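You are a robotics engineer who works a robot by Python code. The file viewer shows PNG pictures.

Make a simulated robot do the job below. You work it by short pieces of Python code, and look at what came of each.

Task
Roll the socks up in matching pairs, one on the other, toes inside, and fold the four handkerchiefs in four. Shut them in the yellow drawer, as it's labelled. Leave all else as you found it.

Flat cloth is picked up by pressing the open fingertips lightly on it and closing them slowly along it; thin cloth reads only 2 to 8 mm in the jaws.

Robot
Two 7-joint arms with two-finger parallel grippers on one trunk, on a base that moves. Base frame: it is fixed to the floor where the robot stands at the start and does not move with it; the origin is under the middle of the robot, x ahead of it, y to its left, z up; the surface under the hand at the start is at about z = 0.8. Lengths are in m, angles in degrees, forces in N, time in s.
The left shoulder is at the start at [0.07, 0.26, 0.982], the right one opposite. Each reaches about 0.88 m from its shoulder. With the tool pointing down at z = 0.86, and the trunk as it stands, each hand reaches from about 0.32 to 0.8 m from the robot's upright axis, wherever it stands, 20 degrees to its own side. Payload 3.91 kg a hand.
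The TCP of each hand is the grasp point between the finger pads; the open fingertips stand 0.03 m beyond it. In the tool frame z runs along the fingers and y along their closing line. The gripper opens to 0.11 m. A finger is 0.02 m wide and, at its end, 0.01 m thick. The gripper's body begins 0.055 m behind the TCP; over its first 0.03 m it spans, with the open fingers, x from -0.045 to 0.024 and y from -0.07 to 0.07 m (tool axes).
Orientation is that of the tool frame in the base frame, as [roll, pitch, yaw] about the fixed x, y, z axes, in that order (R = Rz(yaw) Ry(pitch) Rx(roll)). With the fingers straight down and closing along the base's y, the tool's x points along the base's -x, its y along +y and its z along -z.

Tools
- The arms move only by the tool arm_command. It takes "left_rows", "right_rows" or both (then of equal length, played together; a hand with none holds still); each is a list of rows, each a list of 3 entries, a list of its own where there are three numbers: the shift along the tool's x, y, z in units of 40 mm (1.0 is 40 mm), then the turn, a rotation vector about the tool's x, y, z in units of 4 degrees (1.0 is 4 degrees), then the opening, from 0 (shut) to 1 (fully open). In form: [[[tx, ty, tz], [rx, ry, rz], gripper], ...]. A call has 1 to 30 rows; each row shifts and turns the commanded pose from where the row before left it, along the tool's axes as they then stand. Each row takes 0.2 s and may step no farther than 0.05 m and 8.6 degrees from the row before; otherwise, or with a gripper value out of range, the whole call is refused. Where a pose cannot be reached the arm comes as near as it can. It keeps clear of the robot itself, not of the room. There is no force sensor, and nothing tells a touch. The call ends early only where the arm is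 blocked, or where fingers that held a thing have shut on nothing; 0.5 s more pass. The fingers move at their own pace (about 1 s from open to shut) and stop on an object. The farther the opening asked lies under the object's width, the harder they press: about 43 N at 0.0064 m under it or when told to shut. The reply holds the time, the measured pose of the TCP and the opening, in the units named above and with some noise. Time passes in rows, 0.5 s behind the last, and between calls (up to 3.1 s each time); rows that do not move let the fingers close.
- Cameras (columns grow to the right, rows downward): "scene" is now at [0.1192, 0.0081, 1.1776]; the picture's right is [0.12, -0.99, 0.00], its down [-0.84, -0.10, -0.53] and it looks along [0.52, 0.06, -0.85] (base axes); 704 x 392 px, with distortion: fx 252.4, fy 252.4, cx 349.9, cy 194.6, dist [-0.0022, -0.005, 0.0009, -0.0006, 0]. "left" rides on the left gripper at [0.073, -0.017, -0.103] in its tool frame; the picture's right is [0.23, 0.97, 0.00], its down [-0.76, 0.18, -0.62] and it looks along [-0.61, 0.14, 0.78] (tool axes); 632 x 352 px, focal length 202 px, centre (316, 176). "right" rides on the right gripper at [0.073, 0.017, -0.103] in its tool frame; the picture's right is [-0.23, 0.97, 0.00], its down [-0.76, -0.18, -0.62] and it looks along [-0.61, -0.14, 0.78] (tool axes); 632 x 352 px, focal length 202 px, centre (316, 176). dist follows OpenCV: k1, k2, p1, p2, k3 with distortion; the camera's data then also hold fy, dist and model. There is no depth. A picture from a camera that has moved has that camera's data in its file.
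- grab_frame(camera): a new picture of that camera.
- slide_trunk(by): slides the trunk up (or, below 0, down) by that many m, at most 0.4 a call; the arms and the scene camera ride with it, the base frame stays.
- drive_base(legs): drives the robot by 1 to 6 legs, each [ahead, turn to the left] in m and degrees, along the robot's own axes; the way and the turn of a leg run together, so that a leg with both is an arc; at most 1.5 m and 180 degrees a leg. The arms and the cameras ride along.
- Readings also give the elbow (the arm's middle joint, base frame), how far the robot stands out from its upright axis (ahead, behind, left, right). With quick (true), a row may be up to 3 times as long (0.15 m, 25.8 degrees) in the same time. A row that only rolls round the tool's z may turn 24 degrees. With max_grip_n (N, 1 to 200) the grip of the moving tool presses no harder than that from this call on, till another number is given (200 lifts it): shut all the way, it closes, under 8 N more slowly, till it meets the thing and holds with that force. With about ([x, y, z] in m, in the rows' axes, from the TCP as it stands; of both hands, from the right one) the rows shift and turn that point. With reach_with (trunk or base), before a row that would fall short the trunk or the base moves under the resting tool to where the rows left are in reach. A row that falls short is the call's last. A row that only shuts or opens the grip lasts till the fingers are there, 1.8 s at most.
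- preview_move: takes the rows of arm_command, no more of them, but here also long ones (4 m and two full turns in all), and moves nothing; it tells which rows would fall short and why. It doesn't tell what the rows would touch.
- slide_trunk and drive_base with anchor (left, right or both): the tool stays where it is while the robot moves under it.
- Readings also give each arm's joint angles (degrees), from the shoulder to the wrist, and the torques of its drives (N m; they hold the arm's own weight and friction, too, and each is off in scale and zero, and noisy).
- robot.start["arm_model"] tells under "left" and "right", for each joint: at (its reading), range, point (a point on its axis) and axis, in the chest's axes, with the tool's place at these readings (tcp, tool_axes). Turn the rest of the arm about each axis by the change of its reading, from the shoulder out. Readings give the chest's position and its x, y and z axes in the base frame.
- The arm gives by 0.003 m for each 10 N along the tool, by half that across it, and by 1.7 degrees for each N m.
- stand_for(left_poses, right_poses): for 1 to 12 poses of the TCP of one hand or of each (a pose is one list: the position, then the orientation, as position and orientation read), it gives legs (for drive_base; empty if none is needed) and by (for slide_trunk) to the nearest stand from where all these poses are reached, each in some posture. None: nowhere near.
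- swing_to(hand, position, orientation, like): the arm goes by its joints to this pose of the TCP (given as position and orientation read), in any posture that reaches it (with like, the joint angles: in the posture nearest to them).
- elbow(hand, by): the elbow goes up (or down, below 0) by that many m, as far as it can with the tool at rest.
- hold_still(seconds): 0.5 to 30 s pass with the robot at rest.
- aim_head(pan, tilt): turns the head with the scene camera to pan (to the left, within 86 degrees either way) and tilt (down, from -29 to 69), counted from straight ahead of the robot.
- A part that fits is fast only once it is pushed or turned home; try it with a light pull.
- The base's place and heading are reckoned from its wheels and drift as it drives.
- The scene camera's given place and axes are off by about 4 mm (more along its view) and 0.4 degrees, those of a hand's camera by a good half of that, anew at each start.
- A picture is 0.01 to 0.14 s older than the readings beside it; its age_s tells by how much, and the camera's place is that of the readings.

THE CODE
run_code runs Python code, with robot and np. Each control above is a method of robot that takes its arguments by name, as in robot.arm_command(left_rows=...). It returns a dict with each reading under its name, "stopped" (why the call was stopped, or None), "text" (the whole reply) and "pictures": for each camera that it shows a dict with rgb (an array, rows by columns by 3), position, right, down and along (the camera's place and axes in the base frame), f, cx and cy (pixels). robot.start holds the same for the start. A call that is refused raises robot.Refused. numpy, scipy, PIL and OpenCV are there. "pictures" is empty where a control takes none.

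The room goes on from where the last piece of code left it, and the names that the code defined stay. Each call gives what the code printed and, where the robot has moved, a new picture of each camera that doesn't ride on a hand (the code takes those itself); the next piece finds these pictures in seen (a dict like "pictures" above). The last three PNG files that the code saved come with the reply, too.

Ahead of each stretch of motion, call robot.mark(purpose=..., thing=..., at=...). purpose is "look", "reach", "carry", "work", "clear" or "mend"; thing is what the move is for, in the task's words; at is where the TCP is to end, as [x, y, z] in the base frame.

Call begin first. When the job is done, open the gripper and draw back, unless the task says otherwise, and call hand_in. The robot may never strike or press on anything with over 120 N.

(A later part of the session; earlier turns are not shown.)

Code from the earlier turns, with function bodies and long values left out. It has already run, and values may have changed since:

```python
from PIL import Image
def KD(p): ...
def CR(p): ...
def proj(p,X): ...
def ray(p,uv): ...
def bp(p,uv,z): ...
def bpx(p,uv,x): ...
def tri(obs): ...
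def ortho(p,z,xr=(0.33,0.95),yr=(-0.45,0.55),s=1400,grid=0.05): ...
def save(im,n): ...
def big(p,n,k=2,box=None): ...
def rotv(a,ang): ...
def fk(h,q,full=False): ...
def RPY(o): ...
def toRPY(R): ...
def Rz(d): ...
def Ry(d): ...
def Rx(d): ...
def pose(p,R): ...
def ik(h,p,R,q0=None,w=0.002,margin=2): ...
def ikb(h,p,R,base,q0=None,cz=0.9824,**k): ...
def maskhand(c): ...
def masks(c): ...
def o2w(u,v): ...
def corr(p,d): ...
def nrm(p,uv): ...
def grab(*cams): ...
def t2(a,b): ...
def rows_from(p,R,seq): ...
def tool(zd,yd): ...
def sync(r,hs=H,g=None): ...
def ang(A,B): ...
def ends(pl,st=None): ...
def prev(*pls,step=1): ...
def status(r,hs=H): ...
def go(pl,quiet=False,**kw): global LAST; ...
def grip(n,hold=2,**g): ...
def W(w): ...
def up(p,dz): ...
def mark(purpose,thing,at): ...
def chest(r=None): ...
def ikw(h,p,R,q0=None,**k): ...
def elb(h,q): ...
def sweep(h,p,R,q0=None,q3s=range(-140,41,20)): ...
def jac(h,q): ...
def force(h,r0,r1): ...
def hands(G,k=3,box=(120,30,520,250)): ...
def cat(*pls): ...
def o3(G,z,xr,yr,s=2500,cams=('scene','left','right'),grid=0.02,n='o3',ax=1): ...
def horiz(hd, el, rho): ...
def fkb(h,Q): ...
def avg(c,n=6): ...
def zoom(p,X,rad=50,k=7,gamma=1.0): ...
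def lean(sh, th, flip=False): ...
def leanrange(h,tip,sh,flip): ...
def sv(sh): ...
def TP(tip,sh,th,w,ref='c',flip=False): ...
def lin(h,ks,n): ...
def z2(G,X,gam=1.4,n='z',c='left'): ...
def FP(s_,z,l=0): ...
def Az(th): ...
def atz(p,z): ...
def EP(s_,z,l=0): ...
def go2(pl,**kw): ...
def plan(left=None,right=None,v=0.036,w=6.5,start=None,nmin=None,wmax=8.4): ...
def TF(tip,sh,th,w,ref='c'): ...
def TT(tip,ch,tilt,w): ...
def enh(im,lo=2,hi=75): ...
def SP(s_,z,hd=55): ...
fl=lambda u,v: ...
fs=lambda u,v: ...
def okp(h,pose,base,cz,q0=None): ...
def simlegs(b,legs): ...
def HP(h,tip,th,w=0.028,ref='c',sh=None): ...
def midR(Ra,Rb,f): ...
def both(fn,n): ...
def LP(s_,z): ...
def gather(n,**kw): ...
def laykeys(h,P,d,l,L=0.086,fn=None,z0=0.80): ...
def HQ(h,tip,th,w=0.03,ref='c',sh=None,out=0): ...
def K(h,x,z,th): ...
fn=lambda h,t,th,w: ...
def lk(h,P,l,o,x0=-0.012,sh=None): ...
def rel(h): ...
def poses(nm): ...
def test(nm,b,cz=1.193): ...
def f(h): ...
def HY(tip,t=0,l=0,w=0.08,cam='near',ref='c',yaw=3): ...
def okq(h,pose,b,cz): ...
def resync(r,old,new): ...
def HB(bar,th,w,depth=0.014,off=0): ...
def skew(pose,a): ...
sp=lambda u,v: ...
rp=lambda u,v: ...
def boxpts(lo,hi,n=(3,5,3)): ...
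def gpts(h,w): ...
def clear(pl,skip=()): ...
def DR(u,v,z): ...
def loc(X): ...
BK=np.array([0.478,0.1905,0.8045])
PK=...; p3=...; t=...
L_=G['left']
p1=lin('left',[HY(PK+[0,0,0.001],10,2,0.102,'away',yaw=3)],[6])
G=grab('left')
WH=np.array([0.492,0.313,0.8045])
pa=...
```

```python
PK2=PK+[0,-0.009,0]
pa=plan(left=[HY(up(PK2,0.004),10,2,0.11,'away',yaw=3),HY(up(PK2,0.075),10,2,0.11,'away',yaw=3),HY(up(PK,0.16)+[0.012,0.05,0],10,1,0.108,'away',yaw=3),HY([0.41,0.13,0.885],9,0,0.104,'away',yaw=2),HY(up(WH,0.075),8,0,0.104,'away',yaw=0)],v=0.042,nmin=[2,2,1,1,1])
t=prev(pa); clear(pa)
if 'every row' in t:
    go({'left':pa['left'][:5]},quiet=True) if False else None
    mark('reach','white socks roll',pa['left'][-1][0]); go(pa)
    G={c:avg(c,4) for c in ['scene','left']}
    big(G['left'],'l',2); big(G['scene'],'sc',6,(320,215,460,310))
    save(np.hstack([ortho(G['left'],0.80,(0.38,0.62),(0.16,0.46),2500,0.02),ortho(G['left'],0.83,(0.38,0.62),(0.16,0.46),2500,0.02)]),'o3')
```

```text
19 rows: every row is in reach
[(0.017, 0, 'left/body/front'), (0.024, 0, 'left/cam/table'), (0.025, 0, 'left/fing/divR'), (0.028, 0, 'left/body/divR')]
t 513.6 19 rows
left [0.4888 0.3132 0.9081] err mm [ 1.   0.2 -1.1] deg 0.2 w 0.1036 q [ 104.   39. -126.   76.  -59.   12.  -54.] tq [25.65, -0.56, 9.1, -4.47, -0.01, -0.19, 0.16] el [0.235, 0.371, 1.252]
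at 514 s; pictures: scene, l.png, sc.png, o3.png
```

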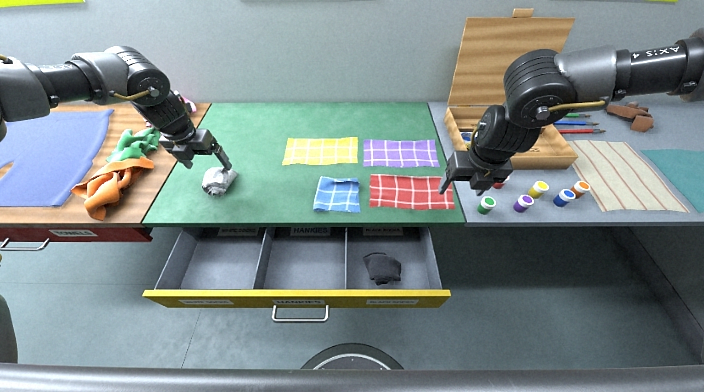

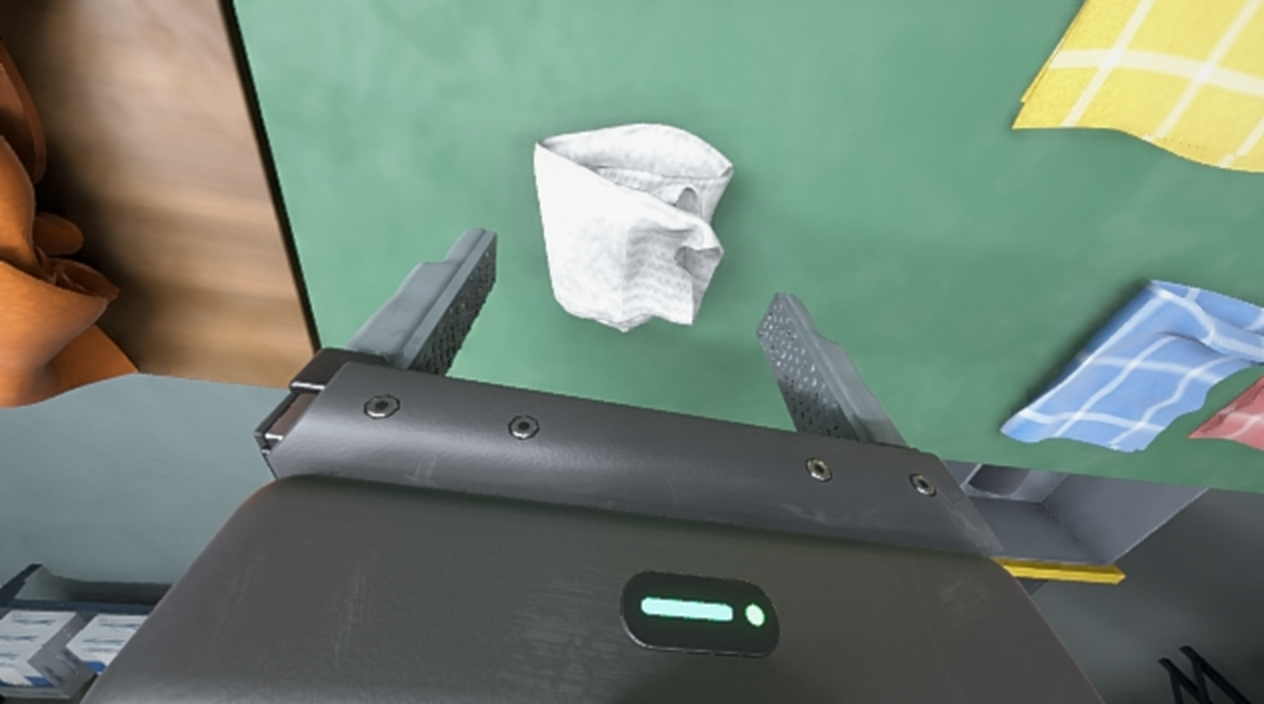

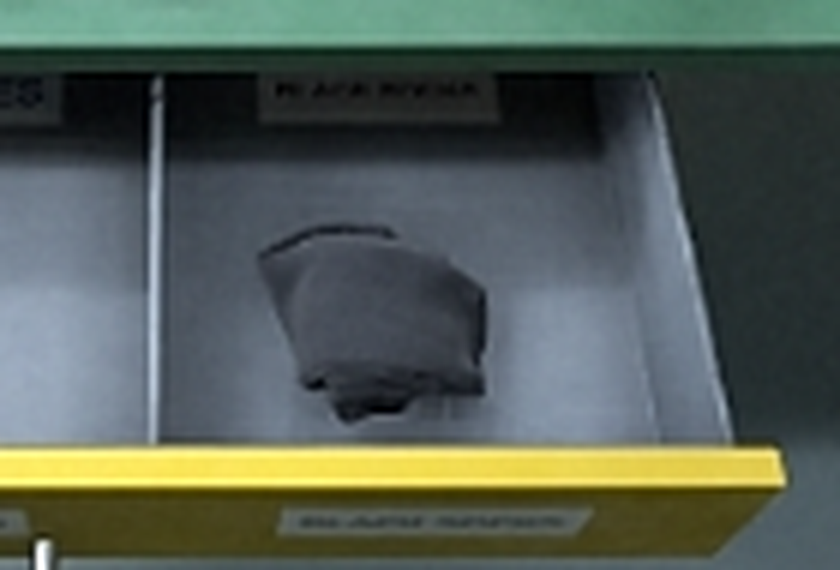

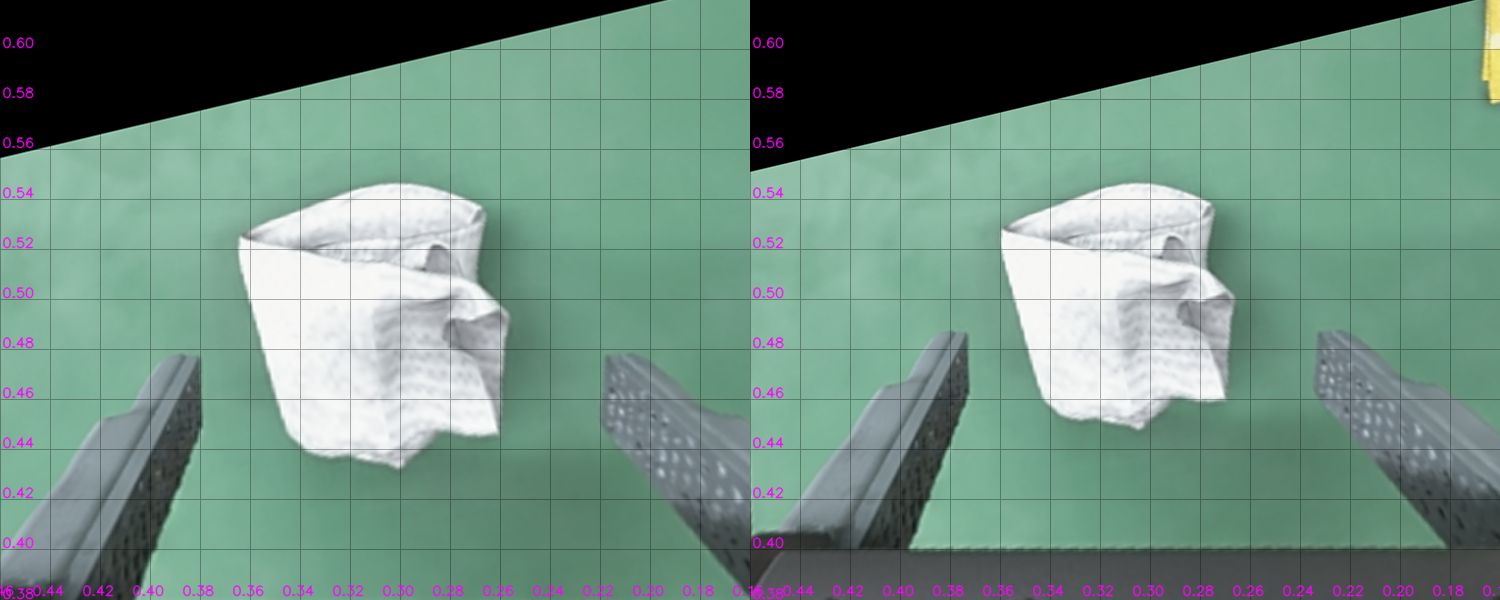

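```python
WH=np.array([0.486,0.3115,0.8045])
p1=plan(left=[HY(up(WH,0.03),8,0,0.108,'away',yaw=3),HY(WH,8,0,0.106,'away',yaw=3)],v=0.025)
mark('reach','white socks roll',p1['left'][-1][0]); go(p1,quiet=True)
G=grab('left'); im0=G['left']['rgb']
go(lin('left',[HY(WH+[0,0,0.002],8,0,0.046,'away',yaw=3)],[4]))
G=grab('left','scene'); save(np.array(Image.fromarray(np.vstack([im0[:250,100:540],G['left']['rgb'][:250,100:540]])).resize((1100,1250),Image.LANCZOS)),'l')
big(G['scene'],'sc',8,(170,130,270,215))
```

```text
t 517.5 4 rows
left [0.4831 0.3114 0.836 ] err mm [ 1.3  0.1 -0.2] deg 0.3 w 0.0452 q [  96.   38. -125.   74.  -54.    8.  -52.] tq [25.76, 1.56, 8.46, -4.14, -0.03, -0.08, 0.16] el [0.243, 0.367, 1.206]
at 518 s; pictures: scene, l.png, sc.png
```

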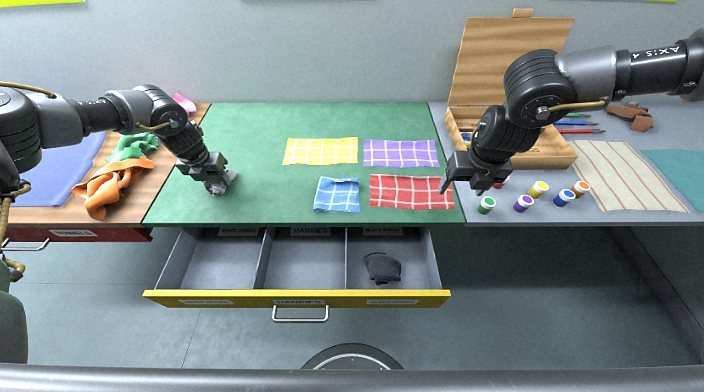

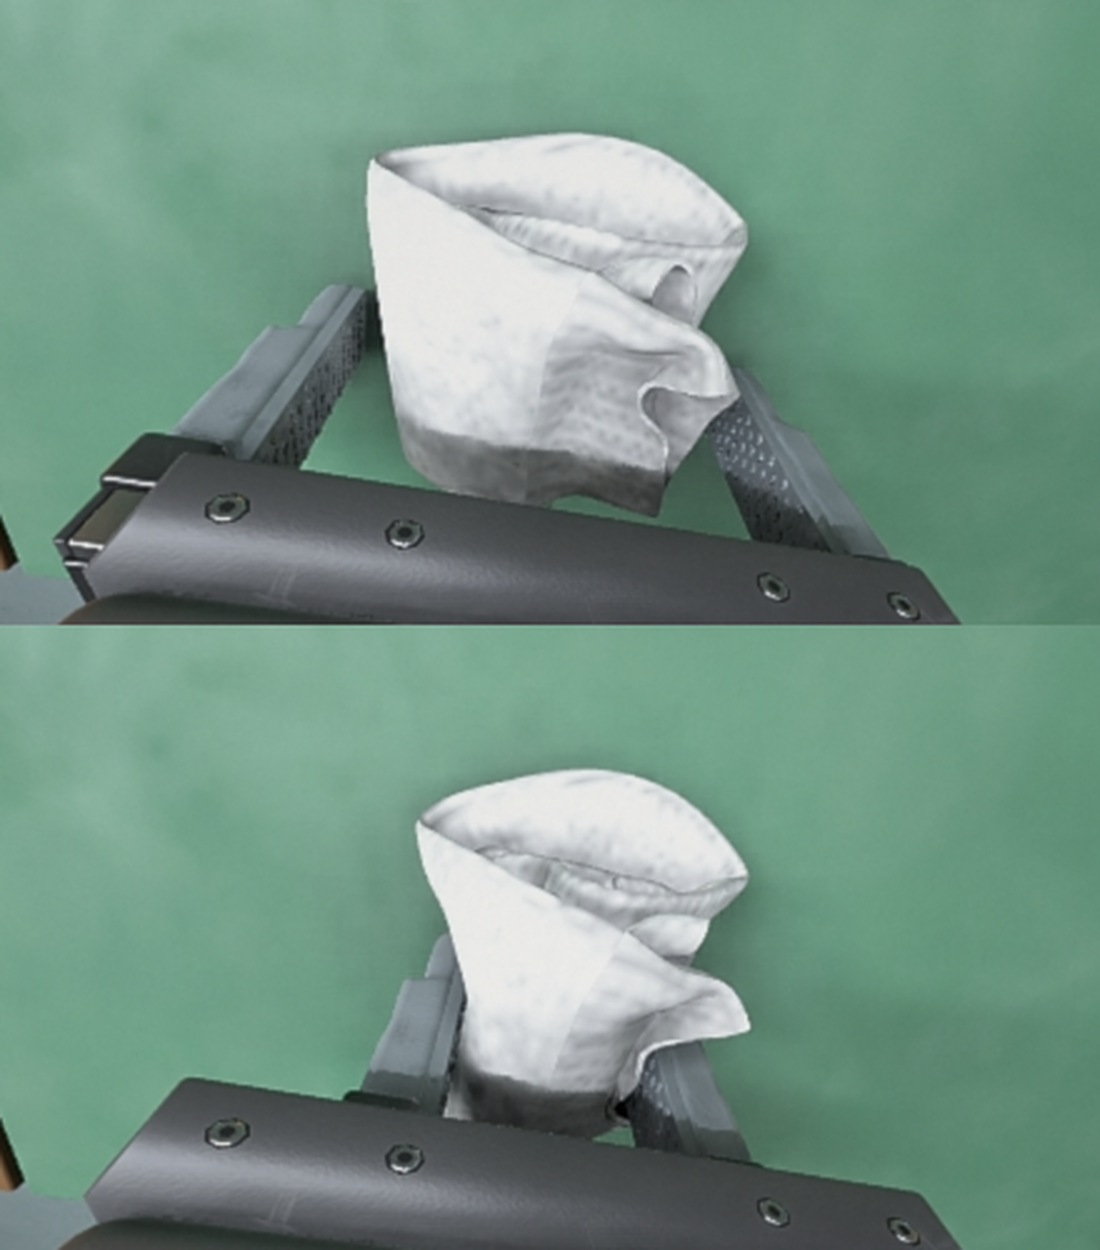

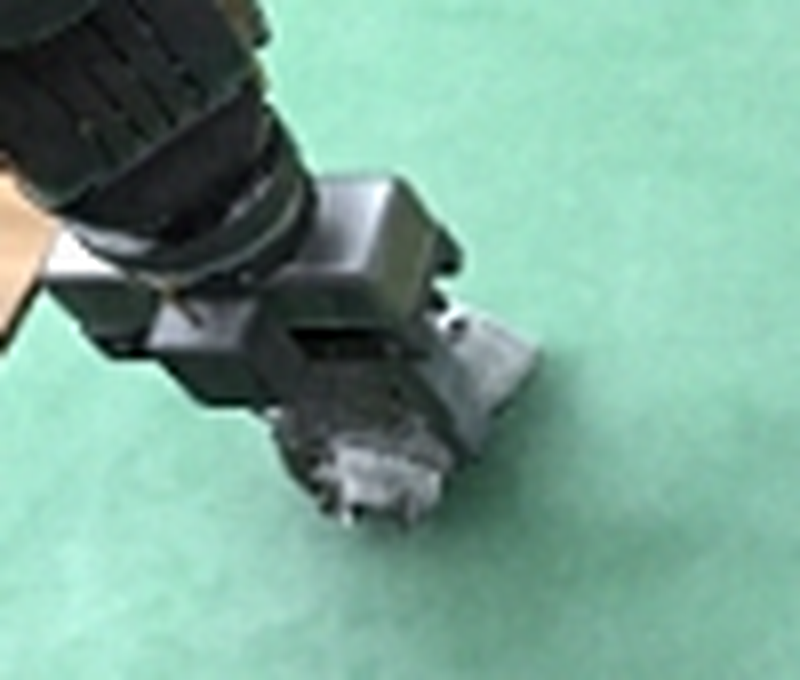

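```python
PW=DR(-0.070,0.232,0.6775)
p3=plan(left=[HY(up(WH,0.003),8,0,0.038,'away',yaw=3),HY(up(WH,0.04)+[-0.012,0,0],8,0,0.038,'away',yaw=3),HY([0.31,0.275,0.838],9,0,0.038,'away',yaw=3),HY(up(PW,0.09),10,0,0.038,'away',yaw=3),HY(PW,10,0,0.038,'away',yaw=3)],v=0.03,nmin=[2,2,1,1,1])
t=prev(p3); clear(p3)
if 'every row' in t:
    mark('carry','white socks roll',p3['left'][-1][0])
    go({'left':p3['left'][:4]},quiet=True)
    G=grab('left'); big(G['left'],'l',2)
```

```text
17 rows: every row is in reach
[(0.005, 0, 'left/fing/table'), (0.016, 16, 'left/body/front'), (0.026, 16, 'left/cam/table')]
at 523 s; pictures: scene, l.png
```

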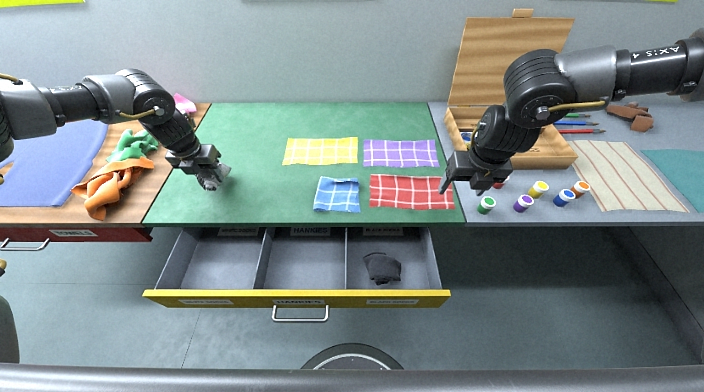

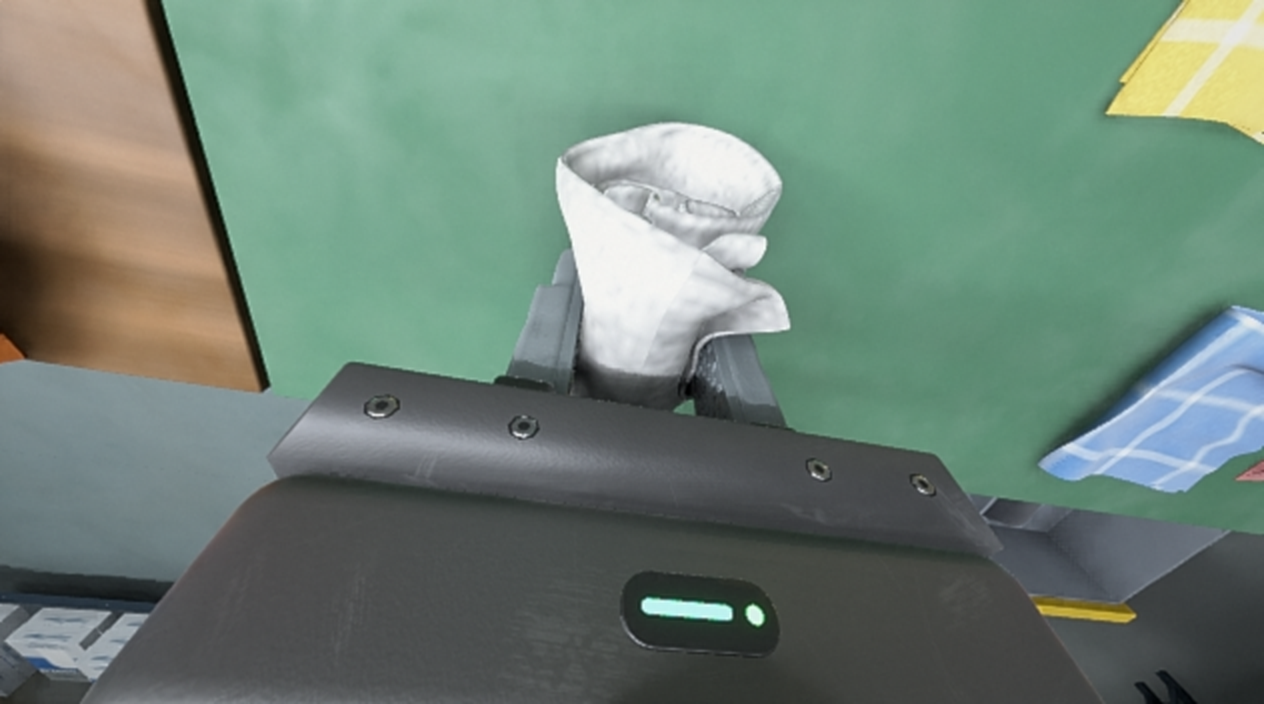

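```python
go({'left':p3['left'][4:]})
G=grab('left'); im0=G['left']['rgb']
mark('clear','white socks roll',HY(up(PW,0.14),10,0,0.1,'away')[0])
go(lin('left',[HY(PW+[0,-0.002,0.001],10,0,0.108,'away',yaw=3)],[6]),quiet=True)
G=grab('left'); save(np.array(Image.fromarray(np.vstack([im0[:250,100:540],G['left']['rgb'][:250,100:540]])).resize((1100,1250),Image.LANCZOS)),'l')
```

```text
t 527.7 13 rows
left [0.2602 0.2613 0.707 ] err mm [ 1.   0.1 -0. ] deg 0.1 w 0.0373 q [  74.   55. -122.  112.  -43.  -32.  -42.] tq [15.34, 5.3, 7.43, -0.88, -0.02, -0.13, 0.09] el [0.151, 0.442, 1.113]
at 535 s; pictures: scene, l.png
```

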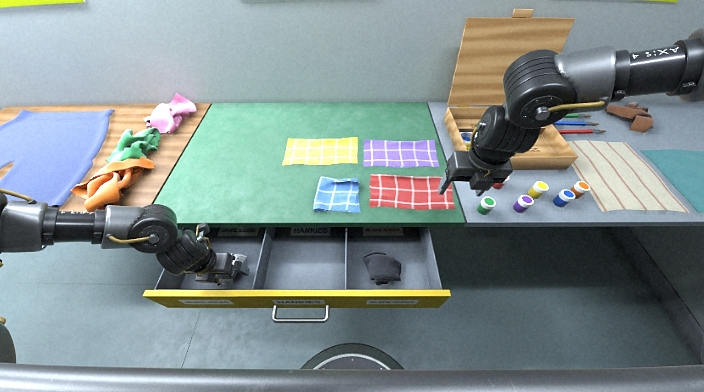

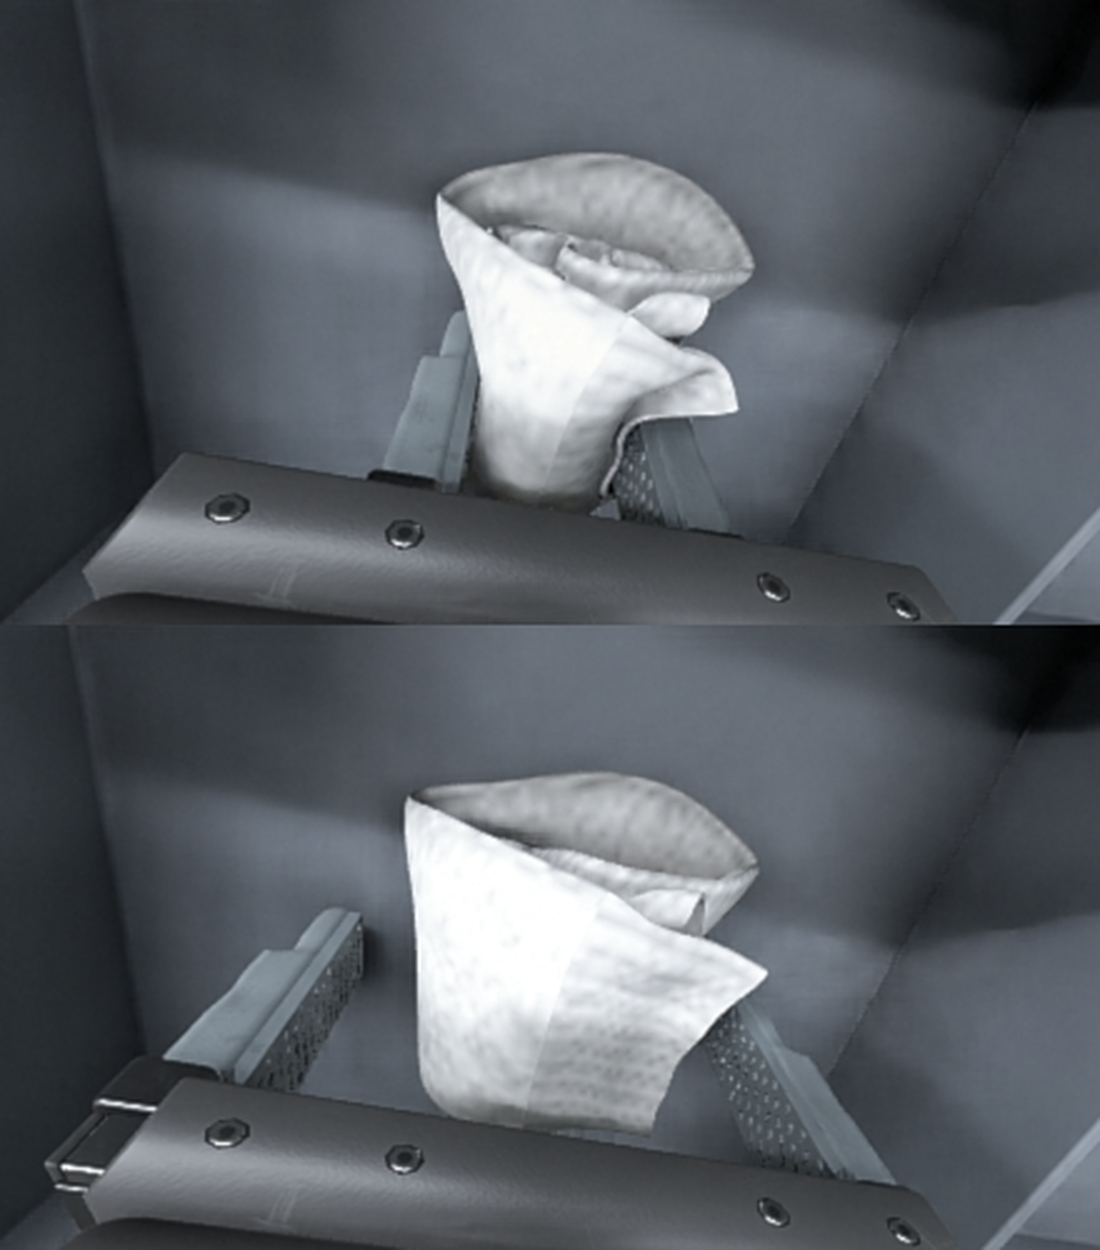

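```python
PW2=PW+[0,-0.008,0]
BL=np.array([0.470,0.0,0.85])
pa=plan(left=[HY(up(PW2,0.006),10,0,0.11,'away',yaw=3),HY(up(PW2,0.075),10,0,0.11,'away',yaw=3),HY(up(PW,0.16)+[0.03,-0.05,0],10,0,0.09,'away',yaw=3),HY([0.42,0.06,0.862],10,2,0.06,'away',yaw=1),HY(BL,10,3,0.055,'away',yaw=0)],v=0.042,nmin=[2,2,1,1,1])
t=prev(pa); clear(pa)
if 'every row' in t:
    mark('reach','blue handkerchief',pa['left'][-1][0]); go(pa)
    G={c:avg(c,4) for c in ['scene','left','right']}
    big(G['left'],'l',2); big(G['scene'],'sc',6,(140,215,300,310))
    save(np.hstack([ortho(G['left'],0.7995,(0.38,0.58),(-0.15,0.08),3000,0.02),ortho(G['right'],0.7995,(0.38,0.58),(-0.15,0.08),3000,0.02)]),'o3')
```

```text
14 rows: every row is in reach
[(0.015, 0, 'left/body/front'), (0.028, 0, 'left/cam/table'), (0.029, 2, 'left/fing/divL')]
t 538.3 14 rows
left [0.4653 0.0012 0.8786] err mm [ 0.5 -0.3 -0.9] deg 0.3 w 0.0548 q [  95.   13. -110.   86.  -65.   -2.  -19.] tq [26.6, 2.89, 10.3, -3.07, 0.06, -0.29, 0.19] el [0.314, 0.21, 1.215]
at 538 s; pictures: scene, l.png, sc.png, o3.png
```

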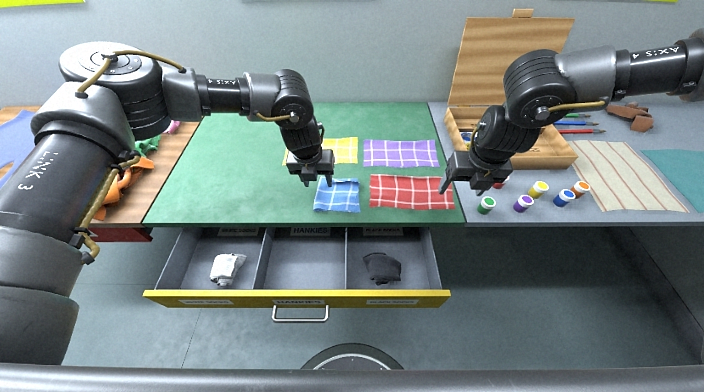

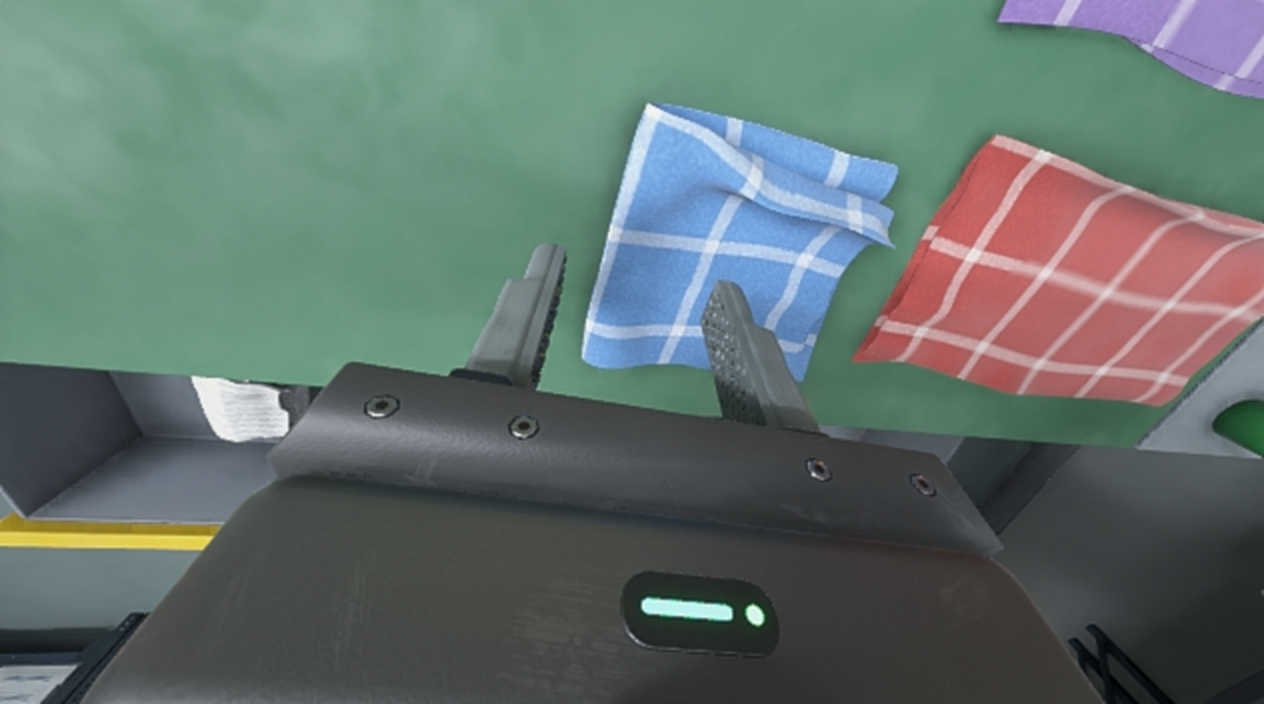

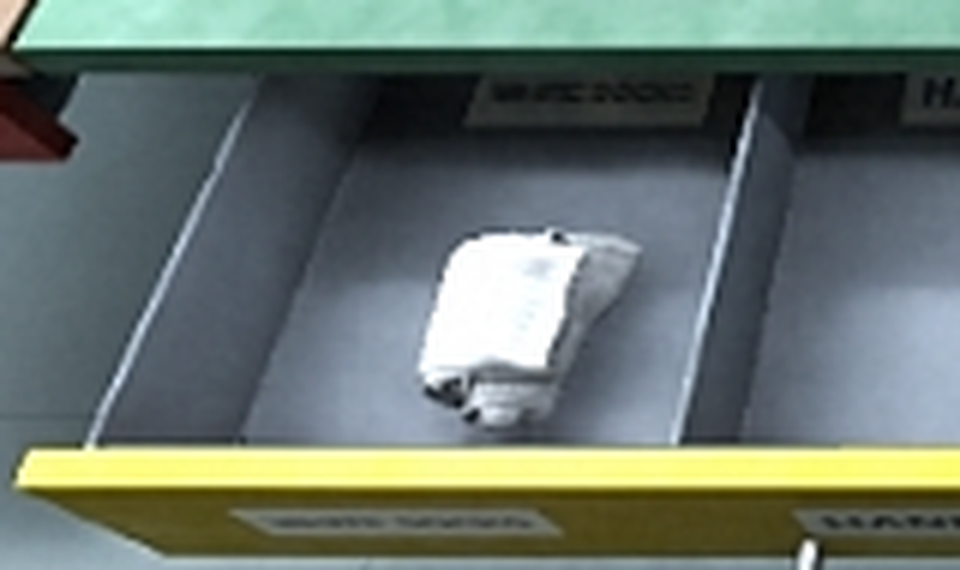

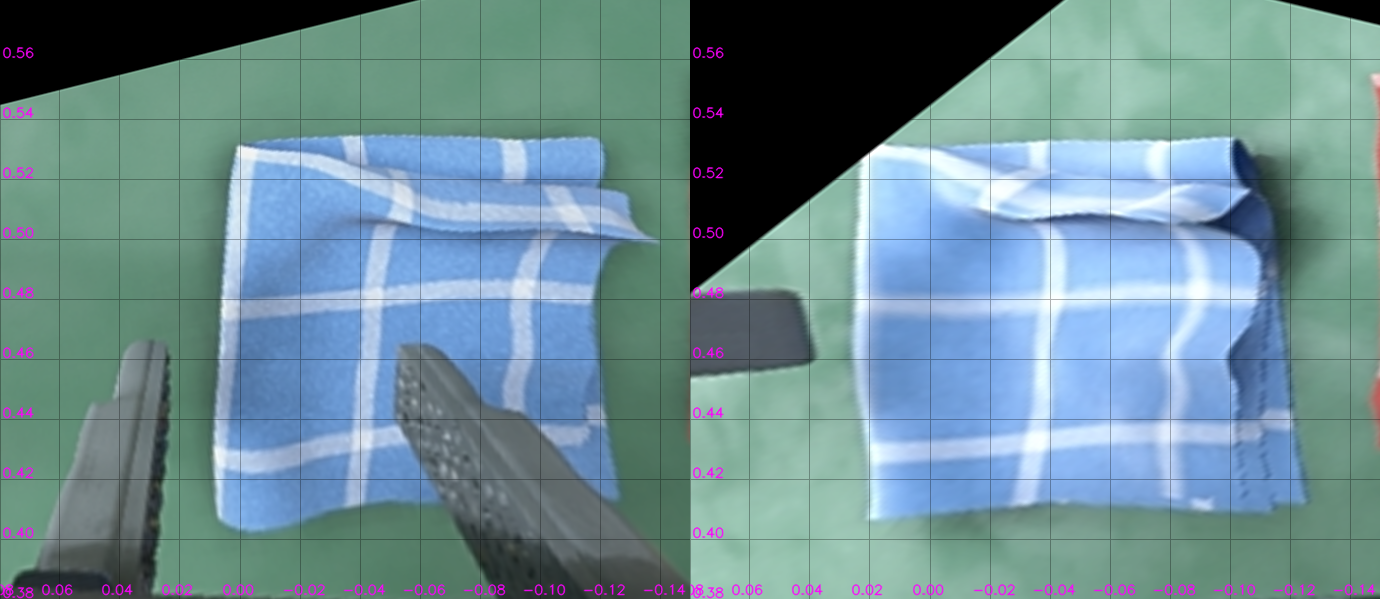

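```python
BR=np.array([0.470,-0.027,0.8036])   # right pad edge
p1=plan(left=[HY(up(BR,0.015),10,3,0.046,'away','R',-2),HY(BR,10,3,0.046,'away','R',-2)],nmin=[2,2])
mark('reach','blue handkerchief',p1['left'][-1][0]); go(p1)
G=grab('left'); im0=G['left']['rgb']
go(lin('left',[HY(BR,10,4,0.0,'away','R',-2),HY(up(BR,0.001),10,4,0.0,'away','R',-2)],[6,1]))
G=grab(); save(np.array(Image.fromarray(np.vstack([im0[:250,100:540],G['left']['rgb'][:250,100:540]])).resize((1100,1250),Image.LANCZOS)),'l')
save(zoom(G['right'],[0.47,-0.04,0.81],60,8),'r')
```

```text
t 539.4 4 rows
left [ 0.4667 -0.0025  0.8327] err mm [ 1.1 -0.2  0.8] deg 0.3 w 0.0459 q [  90.   11. -112.   82.  -61.   -5.  -23.] tq [24.43, 1.45, 8.5, -3.05, 0.02, -0.01, 0.08] el [0.316, 0.202, 1.183]
t 541.6 7 rows
left [ 0.4658 -0.0237  0.8333] err mm [ 0.9  1.1 -0.8] deg 0.2 w 0.0046 q [  90.    9. -112.   82.  -61.   -5.  -22.] tq [26.47, 2.35, 9.41, -2.72, 0.01, -0.07, 0.1] el [0.318, 0.188, 1.18]
box (6, 63, 126, 183) k 8
at 542 s; pictures: scene, l.png, r.png
```

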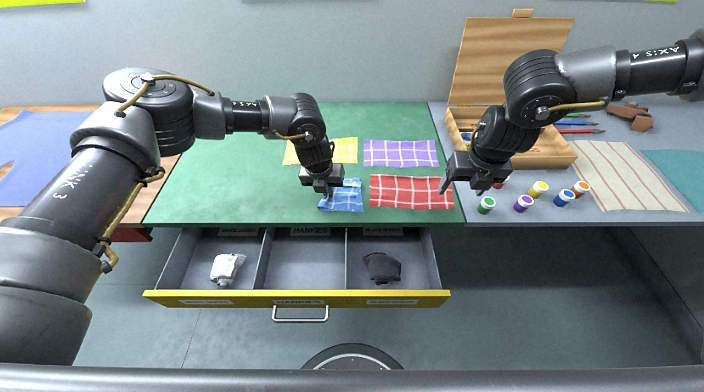

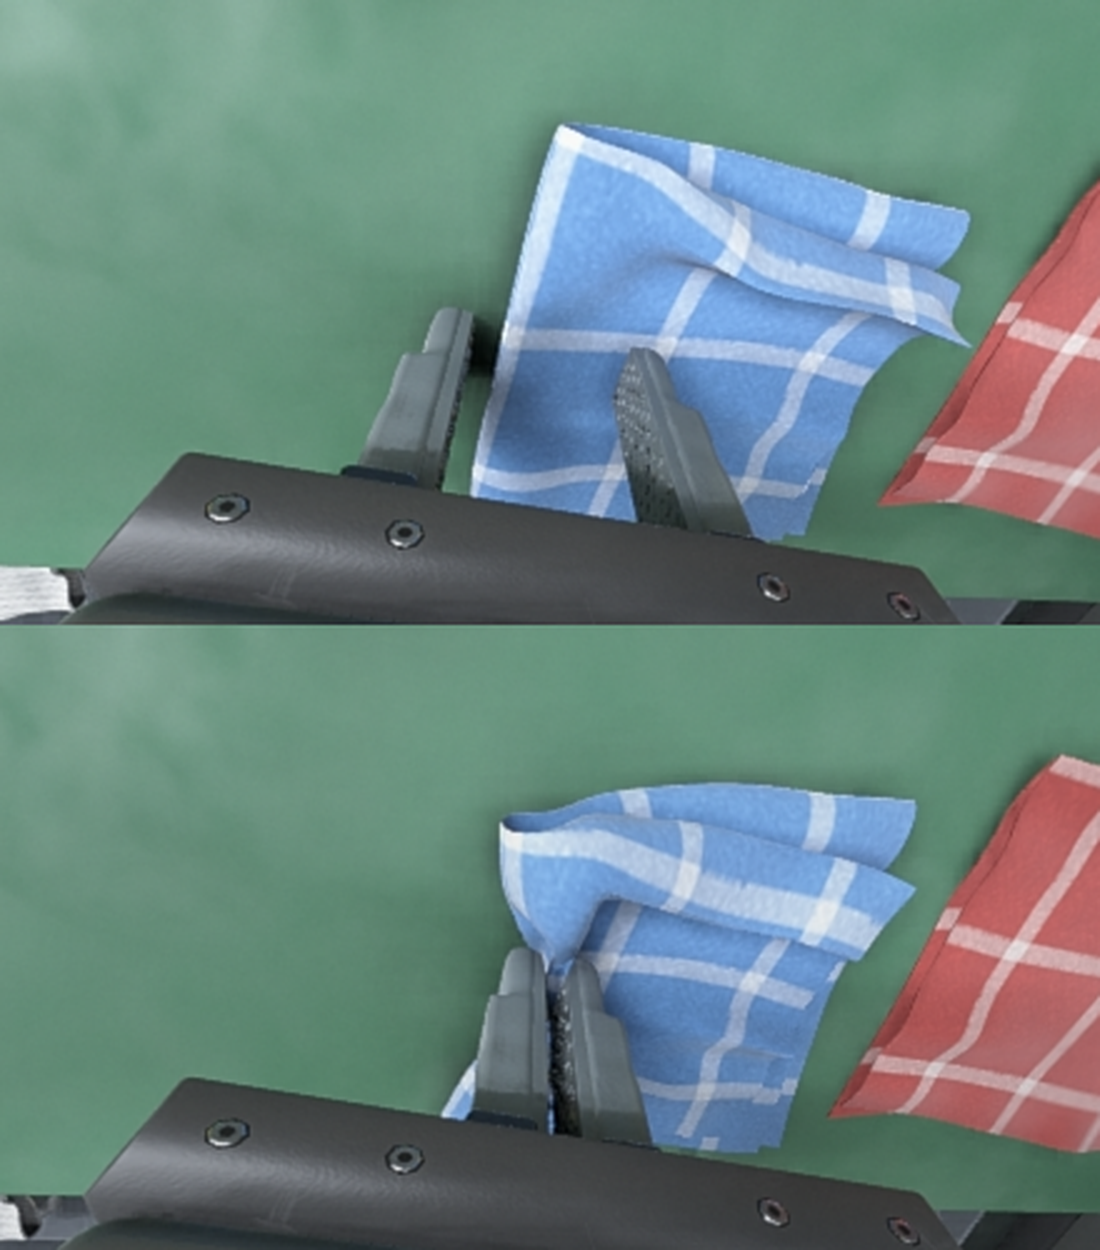

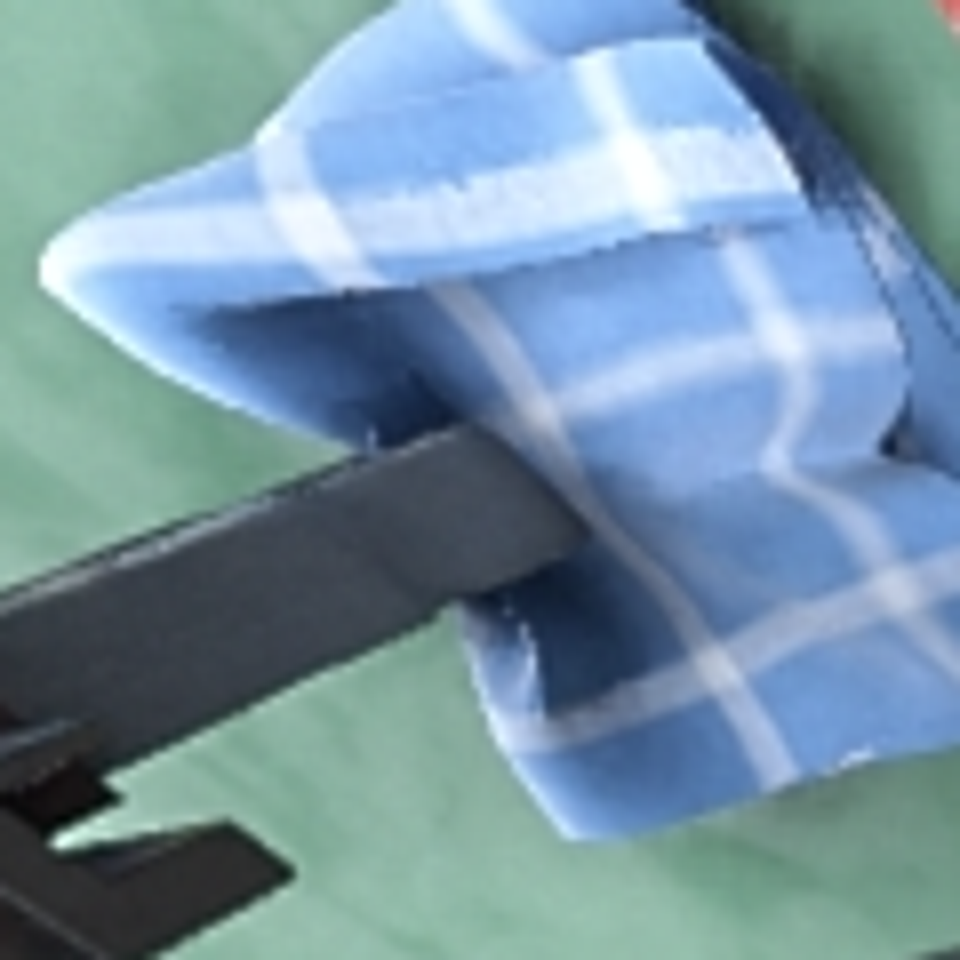

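```python
p1=plan(left=[HY([0.470,-0.040,0.85],10,3,0,'away',yaw=-1),HY([0.455,-0.052,0.905],10,1,0,'away',yaw=1),HY([0.39,-0.04,0.915],11,0,0,'away',yaw=3)],v=0.03)
t=prev(p1)
mark('carry','blue handkerchief',p1['left'][-1][0]); go(p1)
G=grab(); big(G['left'],'l',3,(150,20,480,230)); save(np.hstack([zoom(G['right'],[0.39,-0.04,0.87],60,8),zoom(G['scene'],[0.39,-0.04,0.87],40,12)]),'r')
```

```text
8 rows: every row is in reach
t 543.6 8 rows
left [ 0.385  -0.0392  0.9437] err mm [ 0.7  1.1 -0.7] deg 0.3 w 0.0043 q [ 106.    7. -112.  107.  -69.   -1.    8.] tq [23.04, 3.77, 9.99, -4.02, -0.26, -0.12, 0.12] el [0.308, 0.174, 1.291]
box (4, 140, 124, 260) k 8
box (288, 162, 368, 242) k 12
at 544 s; pictures: scene, l.png, r.png
```

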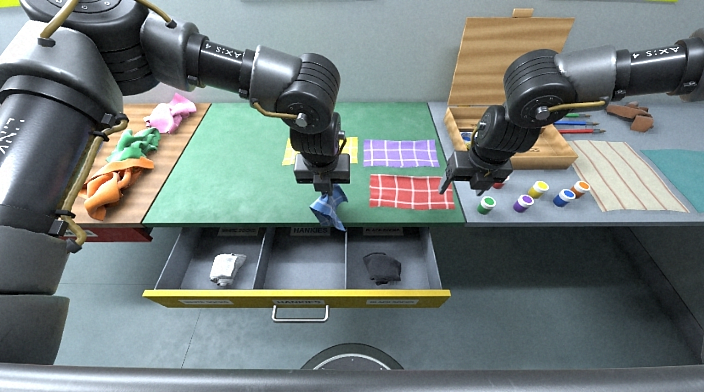

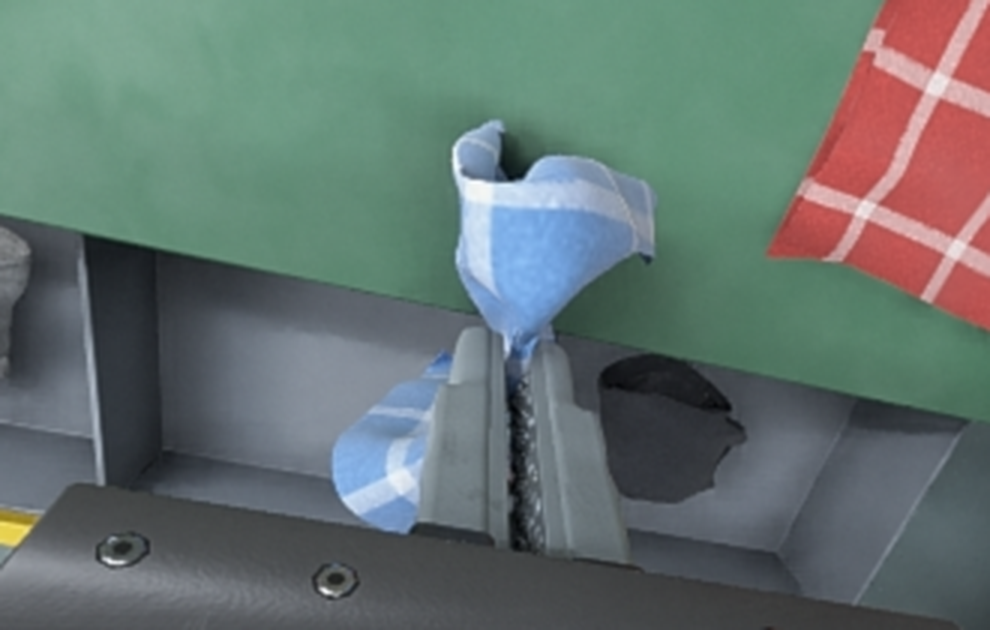

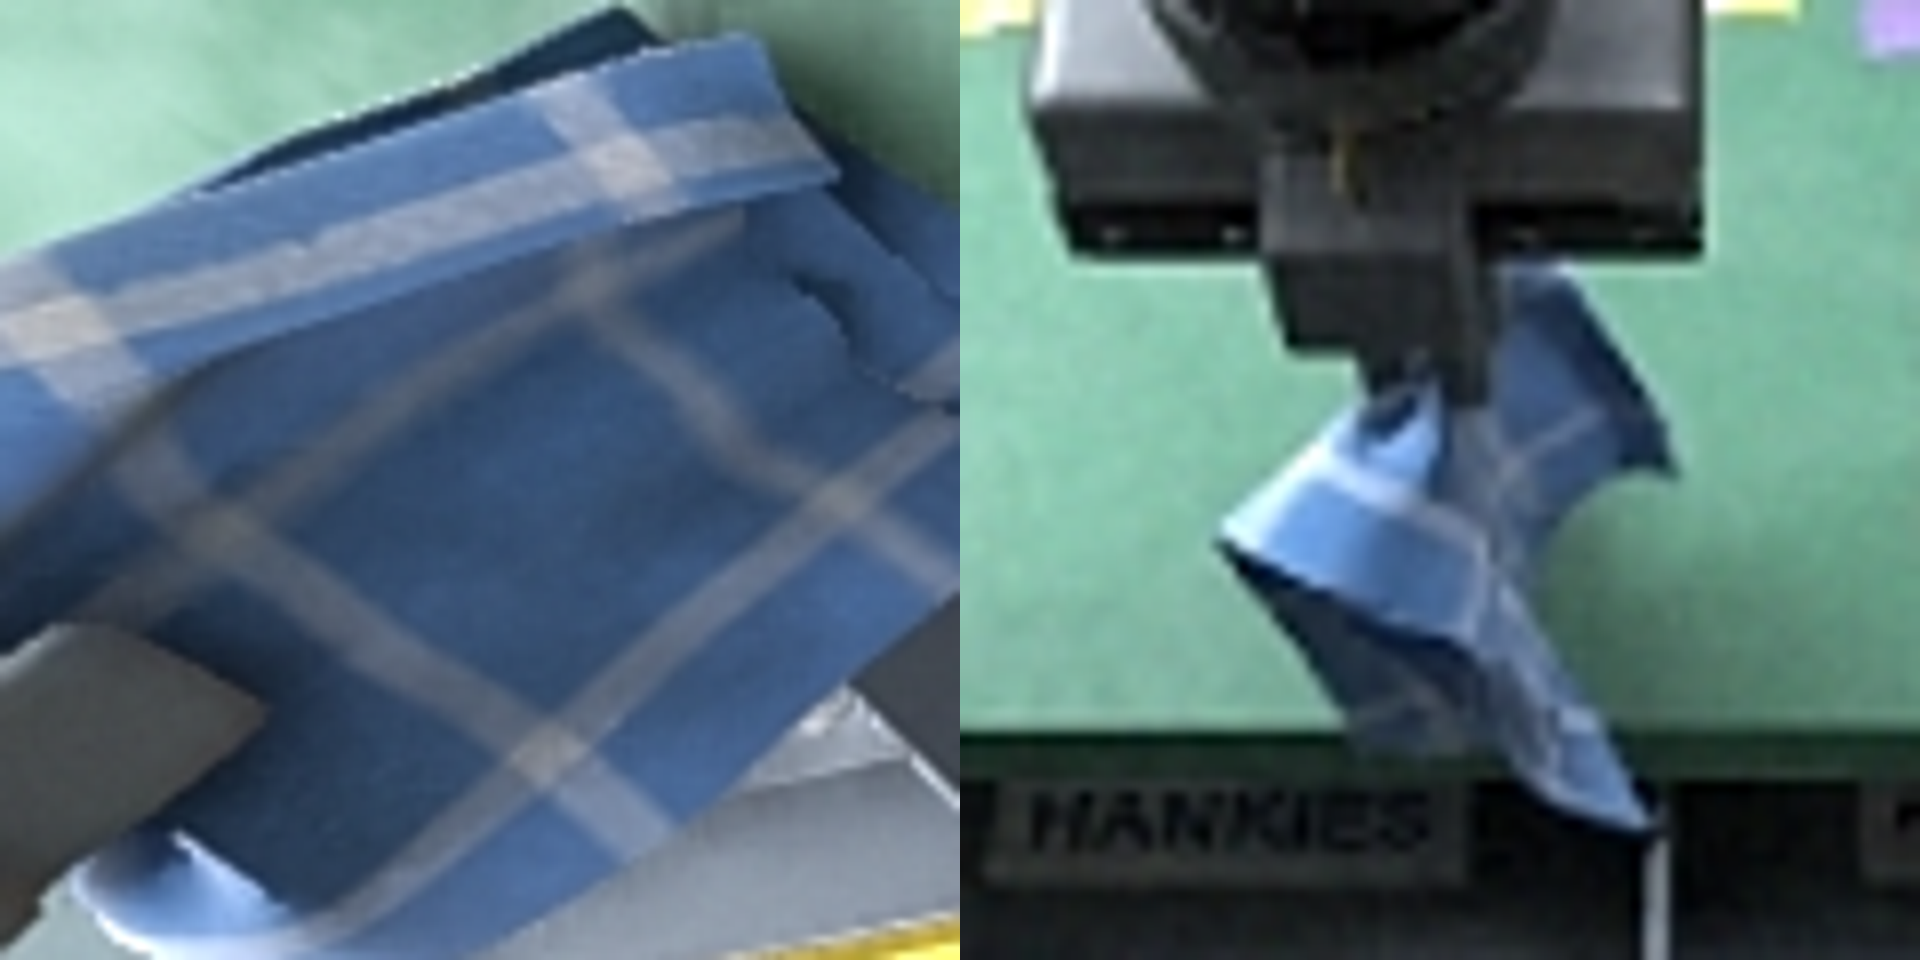

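```python
ZF=0.671
def layD(h,vs,u=-0.058,t=12,zf=ZF,d=1):
    return [HY(DR(u,v,zf+z),t,l*d,0,'away',yaw=3.4) for v,z,l in vs]
ks=layD('left',[(-0.066,0.19,6),(-0.066,0.098,16),(-0.028,0.089,21),(-0.002,0.071,24),(0.019,0.042,24),(0.032,0.013,20)])
p2=plan(left=ks,v=0.024,nmin=[3,3,2,2,2,2])
t=prev(p2); clear(p2)
```

```text
18 rows: every row is in reach
[(-0.0, 16, 'left/body/divL'), (0.011, 17, 'left/cam/table'), (0.02, 17, 'left/body/front')]
at 545 s; pictures: scene
```

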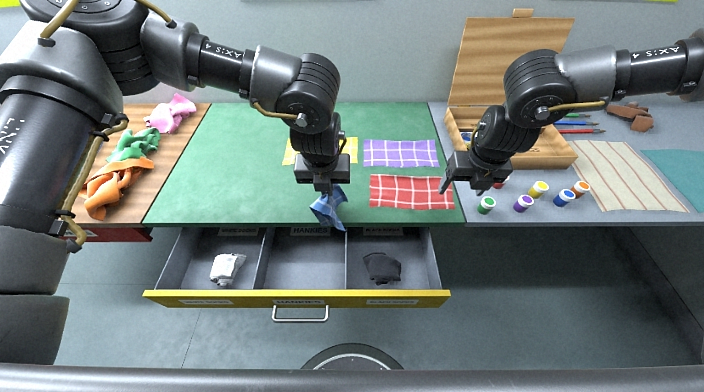

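```python
UU=-0.061; TT_=13
ks=layD('left',[(-0.068,0.19,6),(-0.068,0.098,16),(-0.031,0.089,21),(-0.006,0.071,23),(0.015,0.043,20),(0.028,0.015,11)],UU,TT_)
p2=plan(left=ks,v=0.024,nmin=[3,3,2,2,2,2])
def relD(v,zf=ZF,u=UU,t=TT_,l=11,d=1):
    rf='R' if d==1 else 'L'
    return [HY(DR(u,v-0.002*d,zf+0.016),t,l*d*0.8,0.020,'away',rf,3.4),HY(DR(u,v+0.012*d,zf+0.019),t,4*d,0.036,'away',rf,3.4),HY(DR(u,v+0.026*d,zf+0.032),t,3*d,0.036,'away',rf,3.4)]
p3=lin('left',relD(0.028),[2,2,2]) if False else plan(left=relD(0.028),start=ends(p2),nmin=[2,2,2])
t=prev(p2,p3); clear(p2); clear(p3)
```

```text
24 rows: every row is in reach
[(0.009, 17, 'left/body/divL'), (0.018, 17, 'left/body/front'), (0.028, 17, 'left/cam/table')]
[(0.006, 5, 'left/fing/divL'), (0.009, 0, 'left/body/divL'), (0.018, 0, 'left/body/front'), (0.029, 0, 'left/cam/table')]
at 545 s; pictures: scene
```

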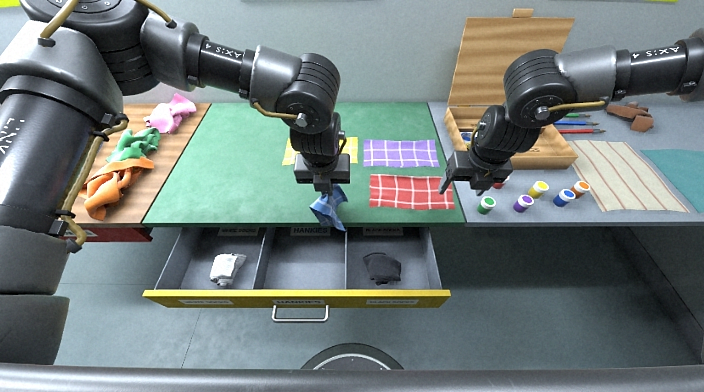

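```python
ks=layD('left',[(-0.066,0.225,4),(-0.066,0.104,15)],UU,TT_)
p2=plan(left=ks,v=0.03)
prev(p2); mark('carry','blue handkerchief',p2['left'][-1][0]); go(p2)
G=grab(); big(G['left'],'l',3,(100,0,530,260)); save(zoom(G['scene'],DR(UU,-0.04,0.72),50,9),'r')
```

```text
9 rows: every row is in reach
t 547.0 9 rows
left [ 0.2847 -0.0272  0.8021] err mm [ 0.9  1.1 -1.1] deg 0.2 w 0.0043 q [  84.   18. -116.  123.  -55.  -36.    8.] tq [21.38, 2.43, 9.45, -0.59, 0.06, -0.19, 0.18] el [0.302, 0.246, 1.141]
box (267, 212, 367, 312) k 9
at 547 s; pictures: scene, l.png, r.png
```

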